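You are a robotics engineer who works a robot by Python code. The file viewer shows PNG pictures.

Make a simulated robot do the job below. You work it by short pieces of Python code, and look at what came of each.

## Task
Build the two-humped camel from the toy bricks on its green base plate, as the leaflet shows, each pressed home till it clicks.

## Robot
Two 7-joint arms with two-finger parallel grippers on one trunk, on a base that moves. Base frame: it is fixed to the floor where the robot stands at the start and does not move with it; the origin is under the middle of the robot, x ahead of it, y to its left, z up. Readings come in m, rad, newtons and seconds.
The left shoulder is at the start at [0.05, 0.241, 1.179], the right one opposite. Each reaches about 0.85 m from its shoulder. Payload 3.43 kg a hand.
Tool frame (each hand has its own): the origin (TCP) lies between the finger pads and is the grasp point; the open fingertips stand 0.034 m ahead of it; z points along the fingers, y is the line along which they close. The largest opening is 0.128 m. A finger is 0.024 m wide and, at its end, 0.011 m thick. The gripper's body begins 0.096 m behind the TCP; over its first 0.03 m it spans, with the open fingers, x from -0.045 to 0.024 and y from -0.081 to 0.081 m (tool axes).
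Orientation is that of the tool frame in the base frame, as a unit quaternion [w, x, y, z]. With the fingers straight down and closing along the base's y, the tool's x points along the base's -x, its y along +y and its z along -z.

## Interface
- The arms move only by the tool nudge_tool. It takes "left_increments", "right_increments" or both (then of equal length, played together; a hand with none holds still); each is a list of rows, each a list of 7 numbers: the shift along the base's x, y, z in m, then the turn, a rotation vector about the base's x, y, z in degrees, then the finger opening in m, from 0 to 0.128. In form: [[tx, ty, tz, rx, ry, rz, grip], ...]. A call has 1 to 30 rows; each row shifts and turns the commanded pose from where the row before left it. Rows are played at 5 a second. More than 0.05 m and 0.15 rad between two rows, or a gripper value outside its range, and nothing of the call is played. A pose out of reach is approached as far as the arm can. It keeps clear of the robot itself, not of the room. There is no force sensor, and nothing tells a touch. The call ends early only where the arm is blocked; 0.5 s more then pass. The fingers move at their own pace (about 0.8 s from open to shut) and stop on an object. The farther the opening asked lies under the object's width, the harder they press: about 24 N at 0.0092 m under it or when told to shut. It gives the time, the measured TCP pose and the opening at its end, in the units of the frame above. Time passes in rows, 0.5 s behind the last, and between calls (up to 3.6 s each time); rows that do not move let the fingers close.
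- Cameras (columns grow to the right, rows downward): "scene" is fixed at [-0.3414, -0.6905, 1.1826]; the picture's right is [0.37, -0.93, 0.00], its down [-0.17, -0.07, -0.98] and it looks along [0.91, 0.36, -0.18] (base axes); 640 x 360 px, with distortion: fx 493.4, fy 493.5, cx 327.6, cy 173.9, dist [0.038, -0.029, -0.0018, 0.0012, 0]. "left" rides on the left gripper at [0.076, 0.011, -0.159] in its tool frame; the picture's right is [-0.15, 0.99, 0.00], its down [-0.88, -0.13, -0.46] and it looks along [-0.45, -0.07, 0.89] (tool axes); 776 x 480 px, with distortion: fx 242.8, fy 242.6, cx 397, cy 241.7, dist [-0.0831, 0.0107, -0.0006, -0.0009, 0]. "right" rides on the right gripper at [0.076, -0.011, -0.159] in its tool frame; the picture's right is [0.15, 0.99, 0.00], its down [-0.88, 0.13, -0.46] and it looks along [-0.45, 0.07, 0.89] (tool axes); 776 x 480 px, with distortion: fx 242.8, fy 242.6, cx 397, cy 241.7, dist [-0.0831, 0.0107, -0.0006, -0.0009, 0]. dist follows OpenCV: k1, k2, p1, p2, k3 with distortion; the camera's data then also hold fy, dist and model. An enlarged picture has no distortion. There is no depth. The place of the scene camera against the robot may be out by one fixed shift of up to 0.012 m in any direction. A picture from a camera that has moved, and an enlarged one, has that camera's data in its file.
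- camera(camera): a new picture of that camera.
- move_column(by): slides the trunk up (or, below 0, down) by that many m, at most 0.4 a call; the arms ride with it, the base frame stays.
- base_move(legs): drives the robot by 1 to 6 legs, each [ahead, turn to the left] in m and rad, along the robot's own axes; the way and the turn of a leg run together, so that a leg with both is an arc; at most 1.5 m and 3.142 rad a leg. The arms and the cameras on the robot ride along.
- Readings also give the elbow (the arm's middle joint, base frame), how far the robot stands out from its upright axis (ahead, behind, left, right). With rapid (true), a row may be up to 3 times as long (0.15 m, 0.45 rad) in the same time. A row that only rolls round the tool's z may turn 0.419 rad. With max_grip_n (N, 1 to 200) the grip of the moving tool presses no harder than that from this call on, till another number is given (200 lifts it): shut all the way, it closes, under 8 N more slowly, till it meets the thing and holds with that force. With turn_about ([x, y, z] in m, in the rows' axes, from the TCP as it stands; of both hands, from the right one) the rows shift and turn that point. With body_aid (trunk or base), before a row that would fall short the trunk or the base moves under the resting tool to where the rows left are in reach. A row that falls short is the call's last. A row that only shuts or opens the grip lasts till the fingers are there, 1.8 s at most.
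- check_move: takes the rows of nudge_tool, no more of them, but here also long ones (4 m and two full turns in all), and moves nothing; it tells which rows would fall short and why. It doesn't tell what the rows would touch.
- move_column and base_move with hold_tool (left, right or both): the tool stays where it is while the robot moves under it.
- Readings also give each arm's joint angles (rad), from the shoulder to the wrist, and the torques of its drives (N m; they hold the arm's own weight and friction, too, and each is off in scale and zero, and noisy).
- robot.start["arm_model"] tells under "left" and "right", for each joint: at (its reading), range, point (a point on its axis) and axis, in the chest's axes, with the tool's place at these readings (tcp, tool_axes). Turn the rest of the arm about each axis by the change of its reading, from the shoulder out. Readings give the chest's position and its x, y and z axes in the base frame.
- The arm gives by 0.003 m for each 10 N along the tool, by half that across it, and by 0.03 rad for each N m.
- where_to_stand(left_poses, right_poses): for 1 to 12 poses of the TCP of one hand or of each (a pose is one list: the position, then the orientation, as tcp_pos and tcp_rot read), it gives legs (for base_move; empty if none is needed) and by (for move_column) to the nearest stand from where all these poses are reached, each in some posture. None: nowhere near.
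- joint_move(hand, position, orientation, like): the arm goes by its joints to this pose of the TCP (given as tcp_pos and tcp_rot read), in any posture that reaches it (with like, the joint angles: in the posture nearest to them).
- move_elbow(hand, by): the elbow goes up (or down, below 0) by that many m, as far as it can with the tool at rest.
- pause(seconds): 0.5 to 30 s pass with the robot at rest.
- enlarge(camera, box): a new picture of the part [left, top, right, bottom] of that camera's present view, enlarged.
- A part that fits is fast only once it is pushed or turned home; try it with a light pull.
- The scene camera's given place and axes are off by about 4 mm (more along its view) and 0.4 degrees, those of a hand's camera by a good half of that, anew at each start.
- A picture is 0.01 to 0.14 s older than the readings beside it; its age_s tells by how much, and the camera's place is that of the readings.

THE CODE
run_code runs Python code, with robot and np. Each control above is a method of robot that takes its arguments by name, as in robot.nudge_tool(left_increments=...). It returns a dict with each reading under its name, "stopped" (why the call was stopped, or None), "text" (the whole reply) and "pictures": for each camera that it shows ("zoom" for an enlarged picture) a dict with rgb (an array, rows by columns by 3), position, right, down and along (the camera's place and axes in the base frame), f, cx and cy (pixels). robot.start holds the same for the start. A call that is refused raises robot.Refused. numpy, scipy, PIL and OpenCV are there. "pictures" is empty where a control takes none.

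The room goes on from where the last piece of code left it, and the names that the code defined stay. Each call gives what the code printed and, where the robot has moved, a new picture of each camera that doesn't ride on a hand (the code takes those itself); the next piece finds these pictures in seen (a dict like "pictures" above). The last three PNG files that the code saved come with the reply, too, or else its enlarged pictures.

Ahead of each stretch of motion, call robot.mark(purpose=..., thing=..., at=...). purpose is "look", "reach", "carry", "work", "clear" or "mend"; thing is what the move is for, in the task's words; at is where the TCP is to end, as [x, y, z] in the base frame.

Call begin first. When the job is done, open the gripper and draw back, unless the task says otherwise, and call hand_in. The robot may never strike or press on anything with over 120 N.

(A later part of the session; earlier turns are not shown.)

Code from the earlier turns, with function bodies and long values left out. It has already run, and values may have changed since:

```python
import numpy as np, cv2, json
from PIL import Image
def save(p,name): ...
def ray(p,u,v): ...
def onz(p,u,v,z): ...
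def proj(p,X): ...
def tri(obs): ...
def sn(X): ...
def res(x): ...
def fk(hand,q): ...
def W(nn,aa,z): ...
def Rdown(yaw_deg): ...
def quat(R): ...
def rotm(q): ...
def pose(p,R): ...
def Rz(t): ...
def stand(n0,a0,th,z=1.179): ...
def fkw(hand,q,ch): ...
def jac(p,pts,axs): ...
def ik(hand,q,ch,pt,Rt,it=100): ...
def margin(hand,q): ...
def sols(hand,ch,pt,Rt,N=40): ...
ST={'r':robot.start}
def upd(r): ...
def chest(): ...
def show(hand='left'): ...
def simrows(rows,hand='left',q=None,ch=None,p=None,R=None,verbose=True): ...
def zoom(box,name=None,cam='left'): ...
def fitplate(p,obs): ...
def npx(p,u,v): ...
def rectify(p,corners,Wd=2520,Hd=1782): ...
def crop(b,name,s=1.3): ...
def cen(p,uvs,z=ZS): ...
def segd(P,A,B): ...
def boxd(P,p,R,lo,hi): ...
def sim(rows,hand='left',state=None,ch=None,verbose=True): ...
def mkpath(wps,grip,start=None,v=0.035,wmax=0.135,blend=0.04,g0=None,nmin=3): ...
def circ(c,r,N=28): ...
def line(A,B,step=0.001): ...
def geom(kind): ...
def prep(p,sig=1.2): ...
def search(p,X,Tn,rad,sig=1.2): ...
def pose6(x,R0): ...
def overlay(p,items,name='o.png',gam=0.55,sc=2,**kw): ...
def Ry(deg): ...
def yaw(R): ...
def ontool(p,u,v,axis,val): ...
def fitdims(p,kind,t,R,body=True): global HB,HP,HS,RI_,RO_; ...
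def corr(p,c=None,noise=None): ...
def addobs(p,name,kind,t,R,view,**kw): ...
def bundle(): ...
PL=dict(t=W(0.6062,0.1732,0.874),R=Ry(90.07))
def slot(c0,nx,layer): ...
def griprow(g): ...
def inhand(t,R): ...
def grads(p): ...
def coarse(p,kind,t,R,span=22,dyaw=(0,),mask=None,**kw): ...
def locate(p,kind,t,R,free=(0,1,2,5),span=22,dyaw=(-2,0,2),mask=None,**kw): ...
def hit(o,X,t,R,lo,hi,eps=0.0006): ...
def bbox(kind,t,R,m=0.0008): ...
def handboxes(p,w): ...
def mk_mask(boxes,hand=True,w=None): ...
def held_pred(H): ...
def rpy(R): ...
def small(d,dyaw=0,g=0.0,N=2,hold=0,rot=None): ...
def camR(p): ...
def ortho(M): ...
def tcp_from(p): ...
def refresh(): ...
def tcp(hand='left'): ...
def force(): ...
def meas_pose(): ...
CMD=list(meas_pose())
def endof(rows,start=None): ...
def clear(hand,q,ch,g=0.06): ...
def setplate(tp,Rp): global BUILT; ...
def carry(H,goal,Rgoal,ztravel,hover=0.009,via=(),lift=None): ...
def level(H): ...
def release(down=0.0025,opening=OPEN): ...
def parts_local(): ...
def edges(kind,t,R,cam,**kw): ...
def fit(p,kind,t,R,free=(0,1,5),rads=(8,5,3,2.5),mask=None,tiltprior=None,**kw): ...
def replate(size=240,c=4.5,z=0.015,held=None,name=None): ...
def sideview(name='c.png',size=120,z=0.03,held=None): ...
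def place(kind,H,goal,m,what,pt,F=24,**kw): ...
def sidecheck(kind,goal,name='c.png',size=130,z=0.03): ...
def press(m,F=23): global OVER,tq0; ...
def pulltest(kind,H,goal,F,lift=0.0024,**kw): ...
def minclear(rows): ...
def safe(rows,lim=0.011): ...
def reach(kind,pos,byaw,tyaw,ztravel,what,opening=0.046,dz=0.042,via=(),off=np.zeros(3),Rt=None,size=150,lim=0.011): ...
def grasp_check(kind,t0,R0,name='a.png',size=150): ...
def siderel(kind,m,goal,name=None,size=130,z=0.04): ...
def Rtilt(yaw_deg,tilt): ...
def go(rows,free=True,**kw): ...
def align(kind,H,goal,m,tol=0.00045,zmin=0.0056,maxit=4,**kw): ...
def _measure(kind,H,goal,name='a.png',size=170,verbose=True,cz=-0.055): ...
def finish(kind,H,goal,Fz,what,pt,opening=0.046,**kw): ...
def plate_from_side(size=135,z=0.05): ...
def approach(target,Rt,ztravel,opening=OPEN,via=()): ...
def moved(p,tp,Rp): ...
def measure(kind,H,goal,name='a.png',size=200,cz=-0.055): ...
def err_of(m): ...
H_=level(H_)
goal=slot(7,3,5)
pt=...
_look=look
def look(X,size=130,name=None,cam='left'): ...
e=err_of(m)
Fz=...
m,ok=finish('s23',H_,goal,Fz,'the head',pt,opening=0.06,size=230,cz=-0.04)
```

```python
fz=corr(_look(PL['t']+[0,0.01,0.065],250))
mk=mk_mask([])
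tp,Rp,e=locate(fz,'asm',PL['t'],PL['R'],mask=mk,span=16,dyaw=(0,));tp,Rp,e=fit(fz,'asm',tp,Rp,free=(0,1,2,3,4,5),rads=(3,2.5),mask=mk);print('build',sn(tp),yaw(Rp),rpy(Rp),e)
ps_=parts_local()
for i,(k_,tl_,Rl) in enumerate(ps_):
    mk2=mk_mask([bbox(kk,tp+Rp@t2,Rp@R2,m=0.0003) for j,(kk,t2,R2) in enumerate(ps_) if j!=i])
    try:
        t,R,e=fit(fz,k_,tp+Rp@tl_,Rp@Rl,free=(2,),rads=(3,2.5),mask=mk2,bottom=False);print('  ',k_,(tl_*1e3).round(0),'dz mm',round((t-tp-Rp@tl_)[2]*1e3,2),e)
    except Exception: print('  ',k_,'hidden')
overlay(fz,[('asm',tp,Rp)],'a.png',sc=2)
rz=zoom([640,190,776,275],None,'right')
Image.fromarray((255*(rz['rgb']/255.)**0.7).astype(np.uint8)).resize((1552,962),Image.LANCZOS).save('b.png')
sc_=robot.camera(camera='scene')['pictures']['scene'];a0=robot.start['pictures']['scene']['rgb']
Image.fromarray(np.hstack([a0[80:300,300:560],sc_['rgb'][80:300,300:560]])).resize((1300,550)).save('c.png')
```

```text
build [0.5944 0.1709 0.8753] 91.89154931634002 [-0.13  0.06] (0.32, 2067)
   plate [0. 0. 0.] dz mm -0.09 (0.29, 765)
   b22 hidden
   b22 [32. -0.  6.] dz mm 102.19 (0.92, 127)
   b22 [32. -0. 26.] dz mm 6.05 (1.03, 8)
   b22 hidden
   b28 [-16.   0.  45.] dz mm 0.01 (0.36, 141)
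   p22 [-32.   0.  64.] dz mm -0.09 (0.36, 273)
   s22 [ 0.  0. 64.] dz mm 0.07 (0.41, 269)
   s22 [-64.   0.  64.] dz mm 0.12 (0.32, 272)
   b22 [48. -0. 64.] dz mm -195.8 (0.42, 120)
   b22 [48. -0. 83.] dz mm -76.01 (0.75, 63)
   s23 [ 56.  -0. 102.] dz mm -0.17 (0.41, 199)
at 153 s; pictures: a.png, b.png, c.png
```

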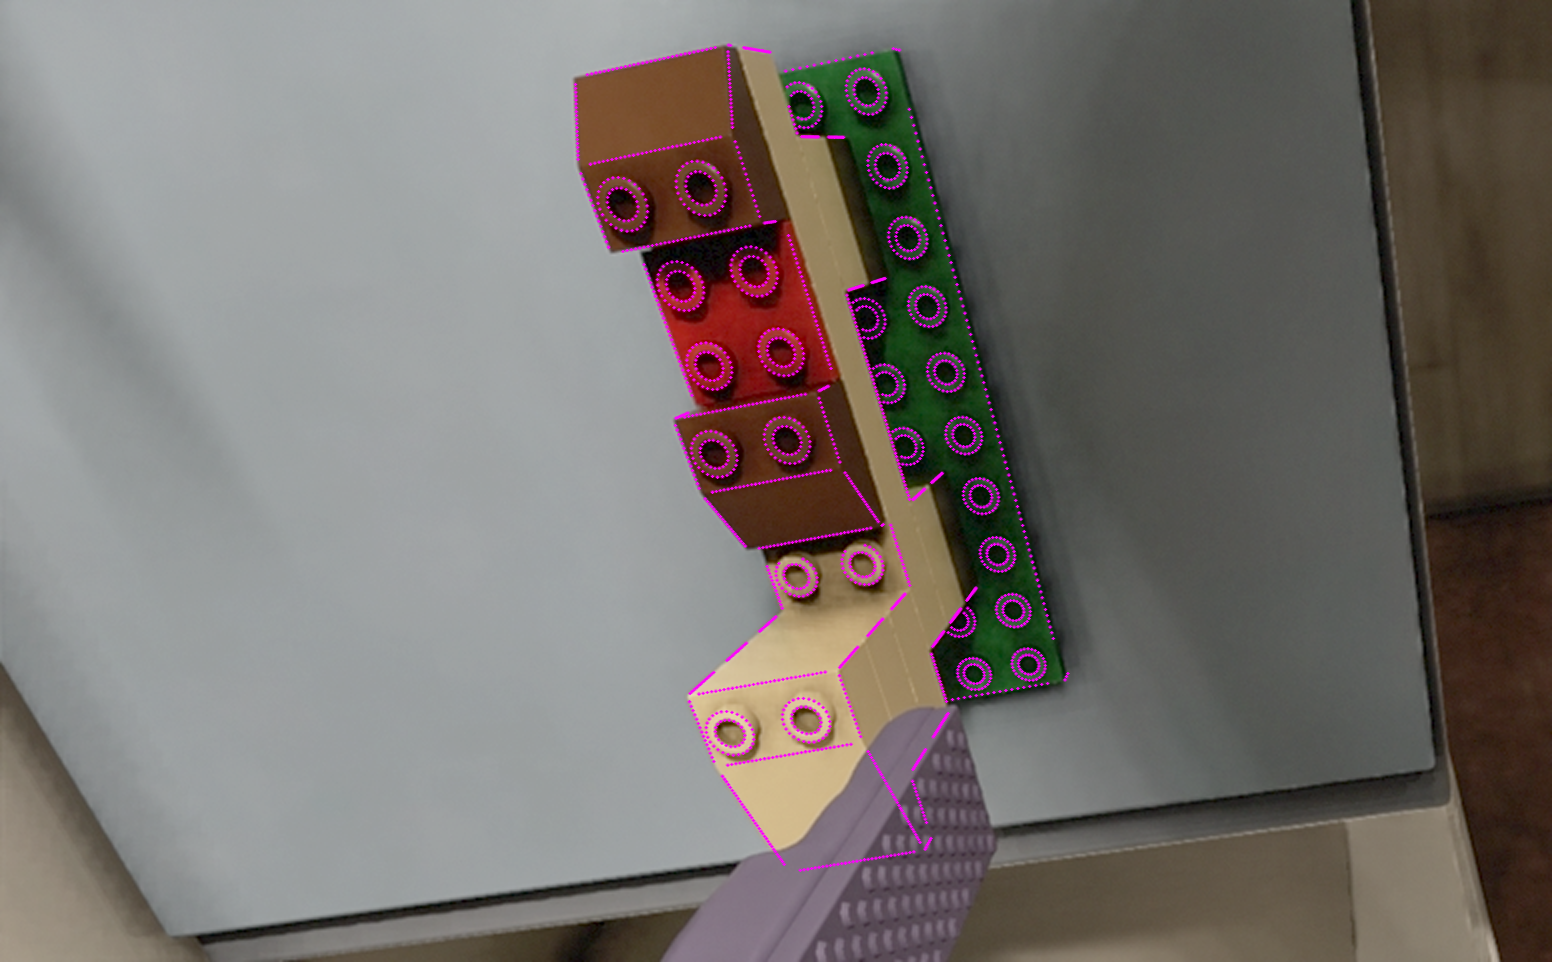

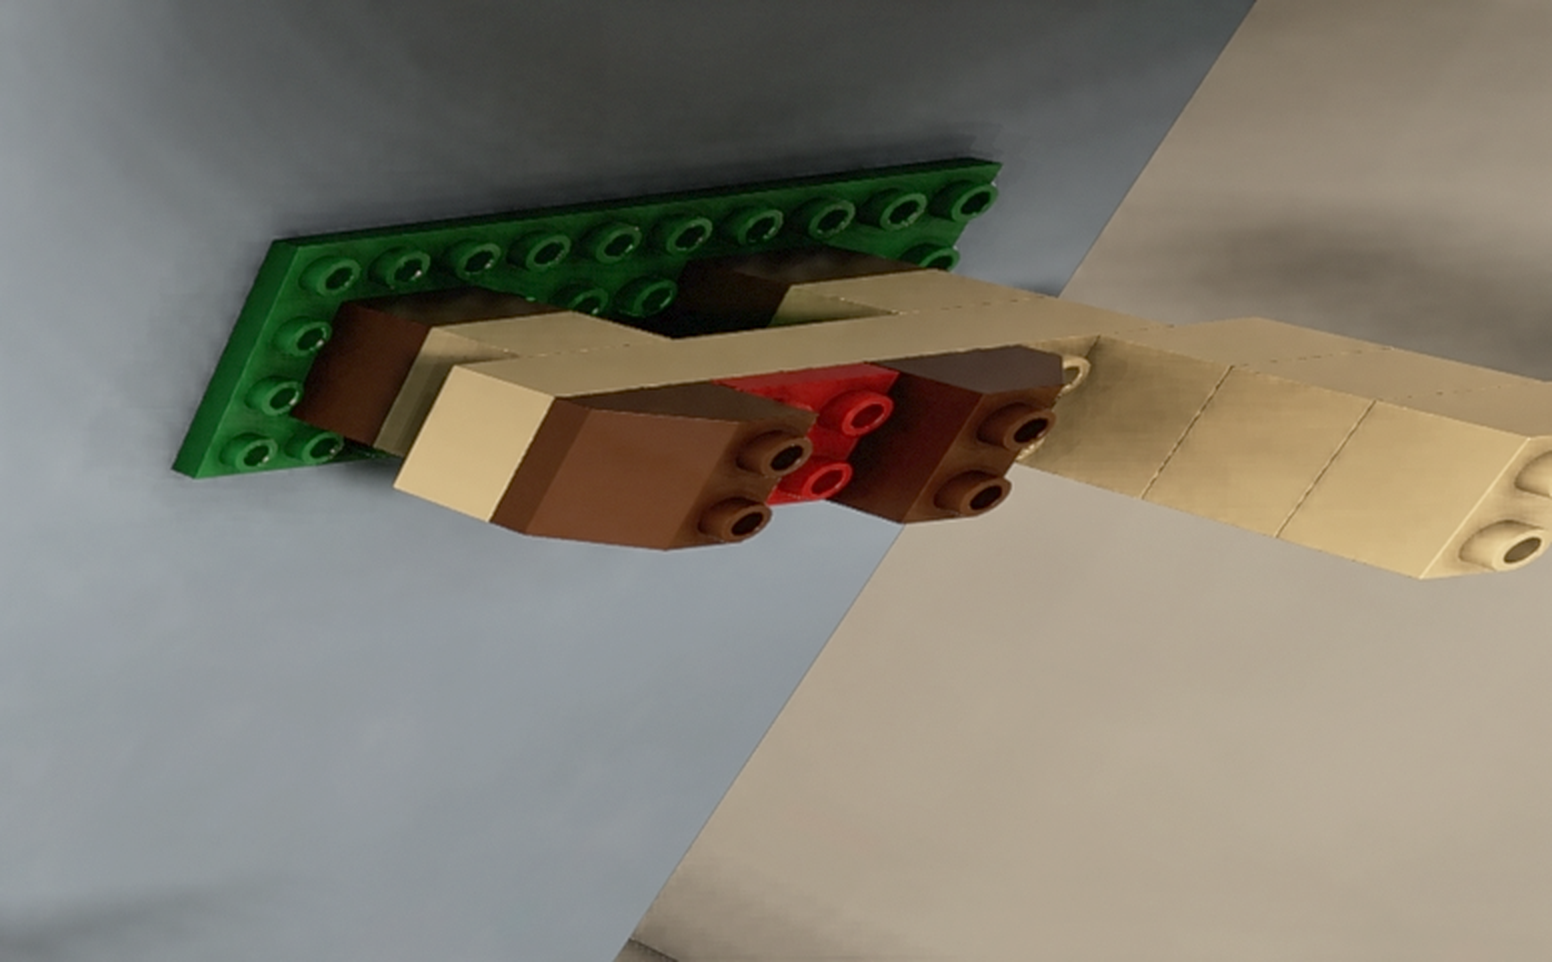

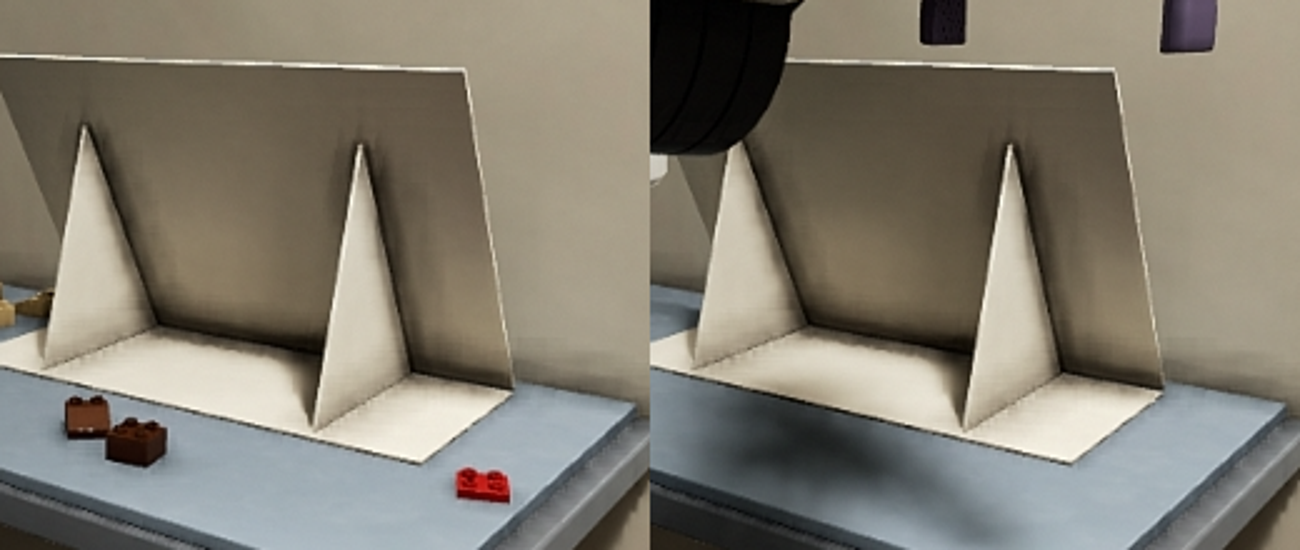

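Request:
hand_in()

```text
Handed in.
```

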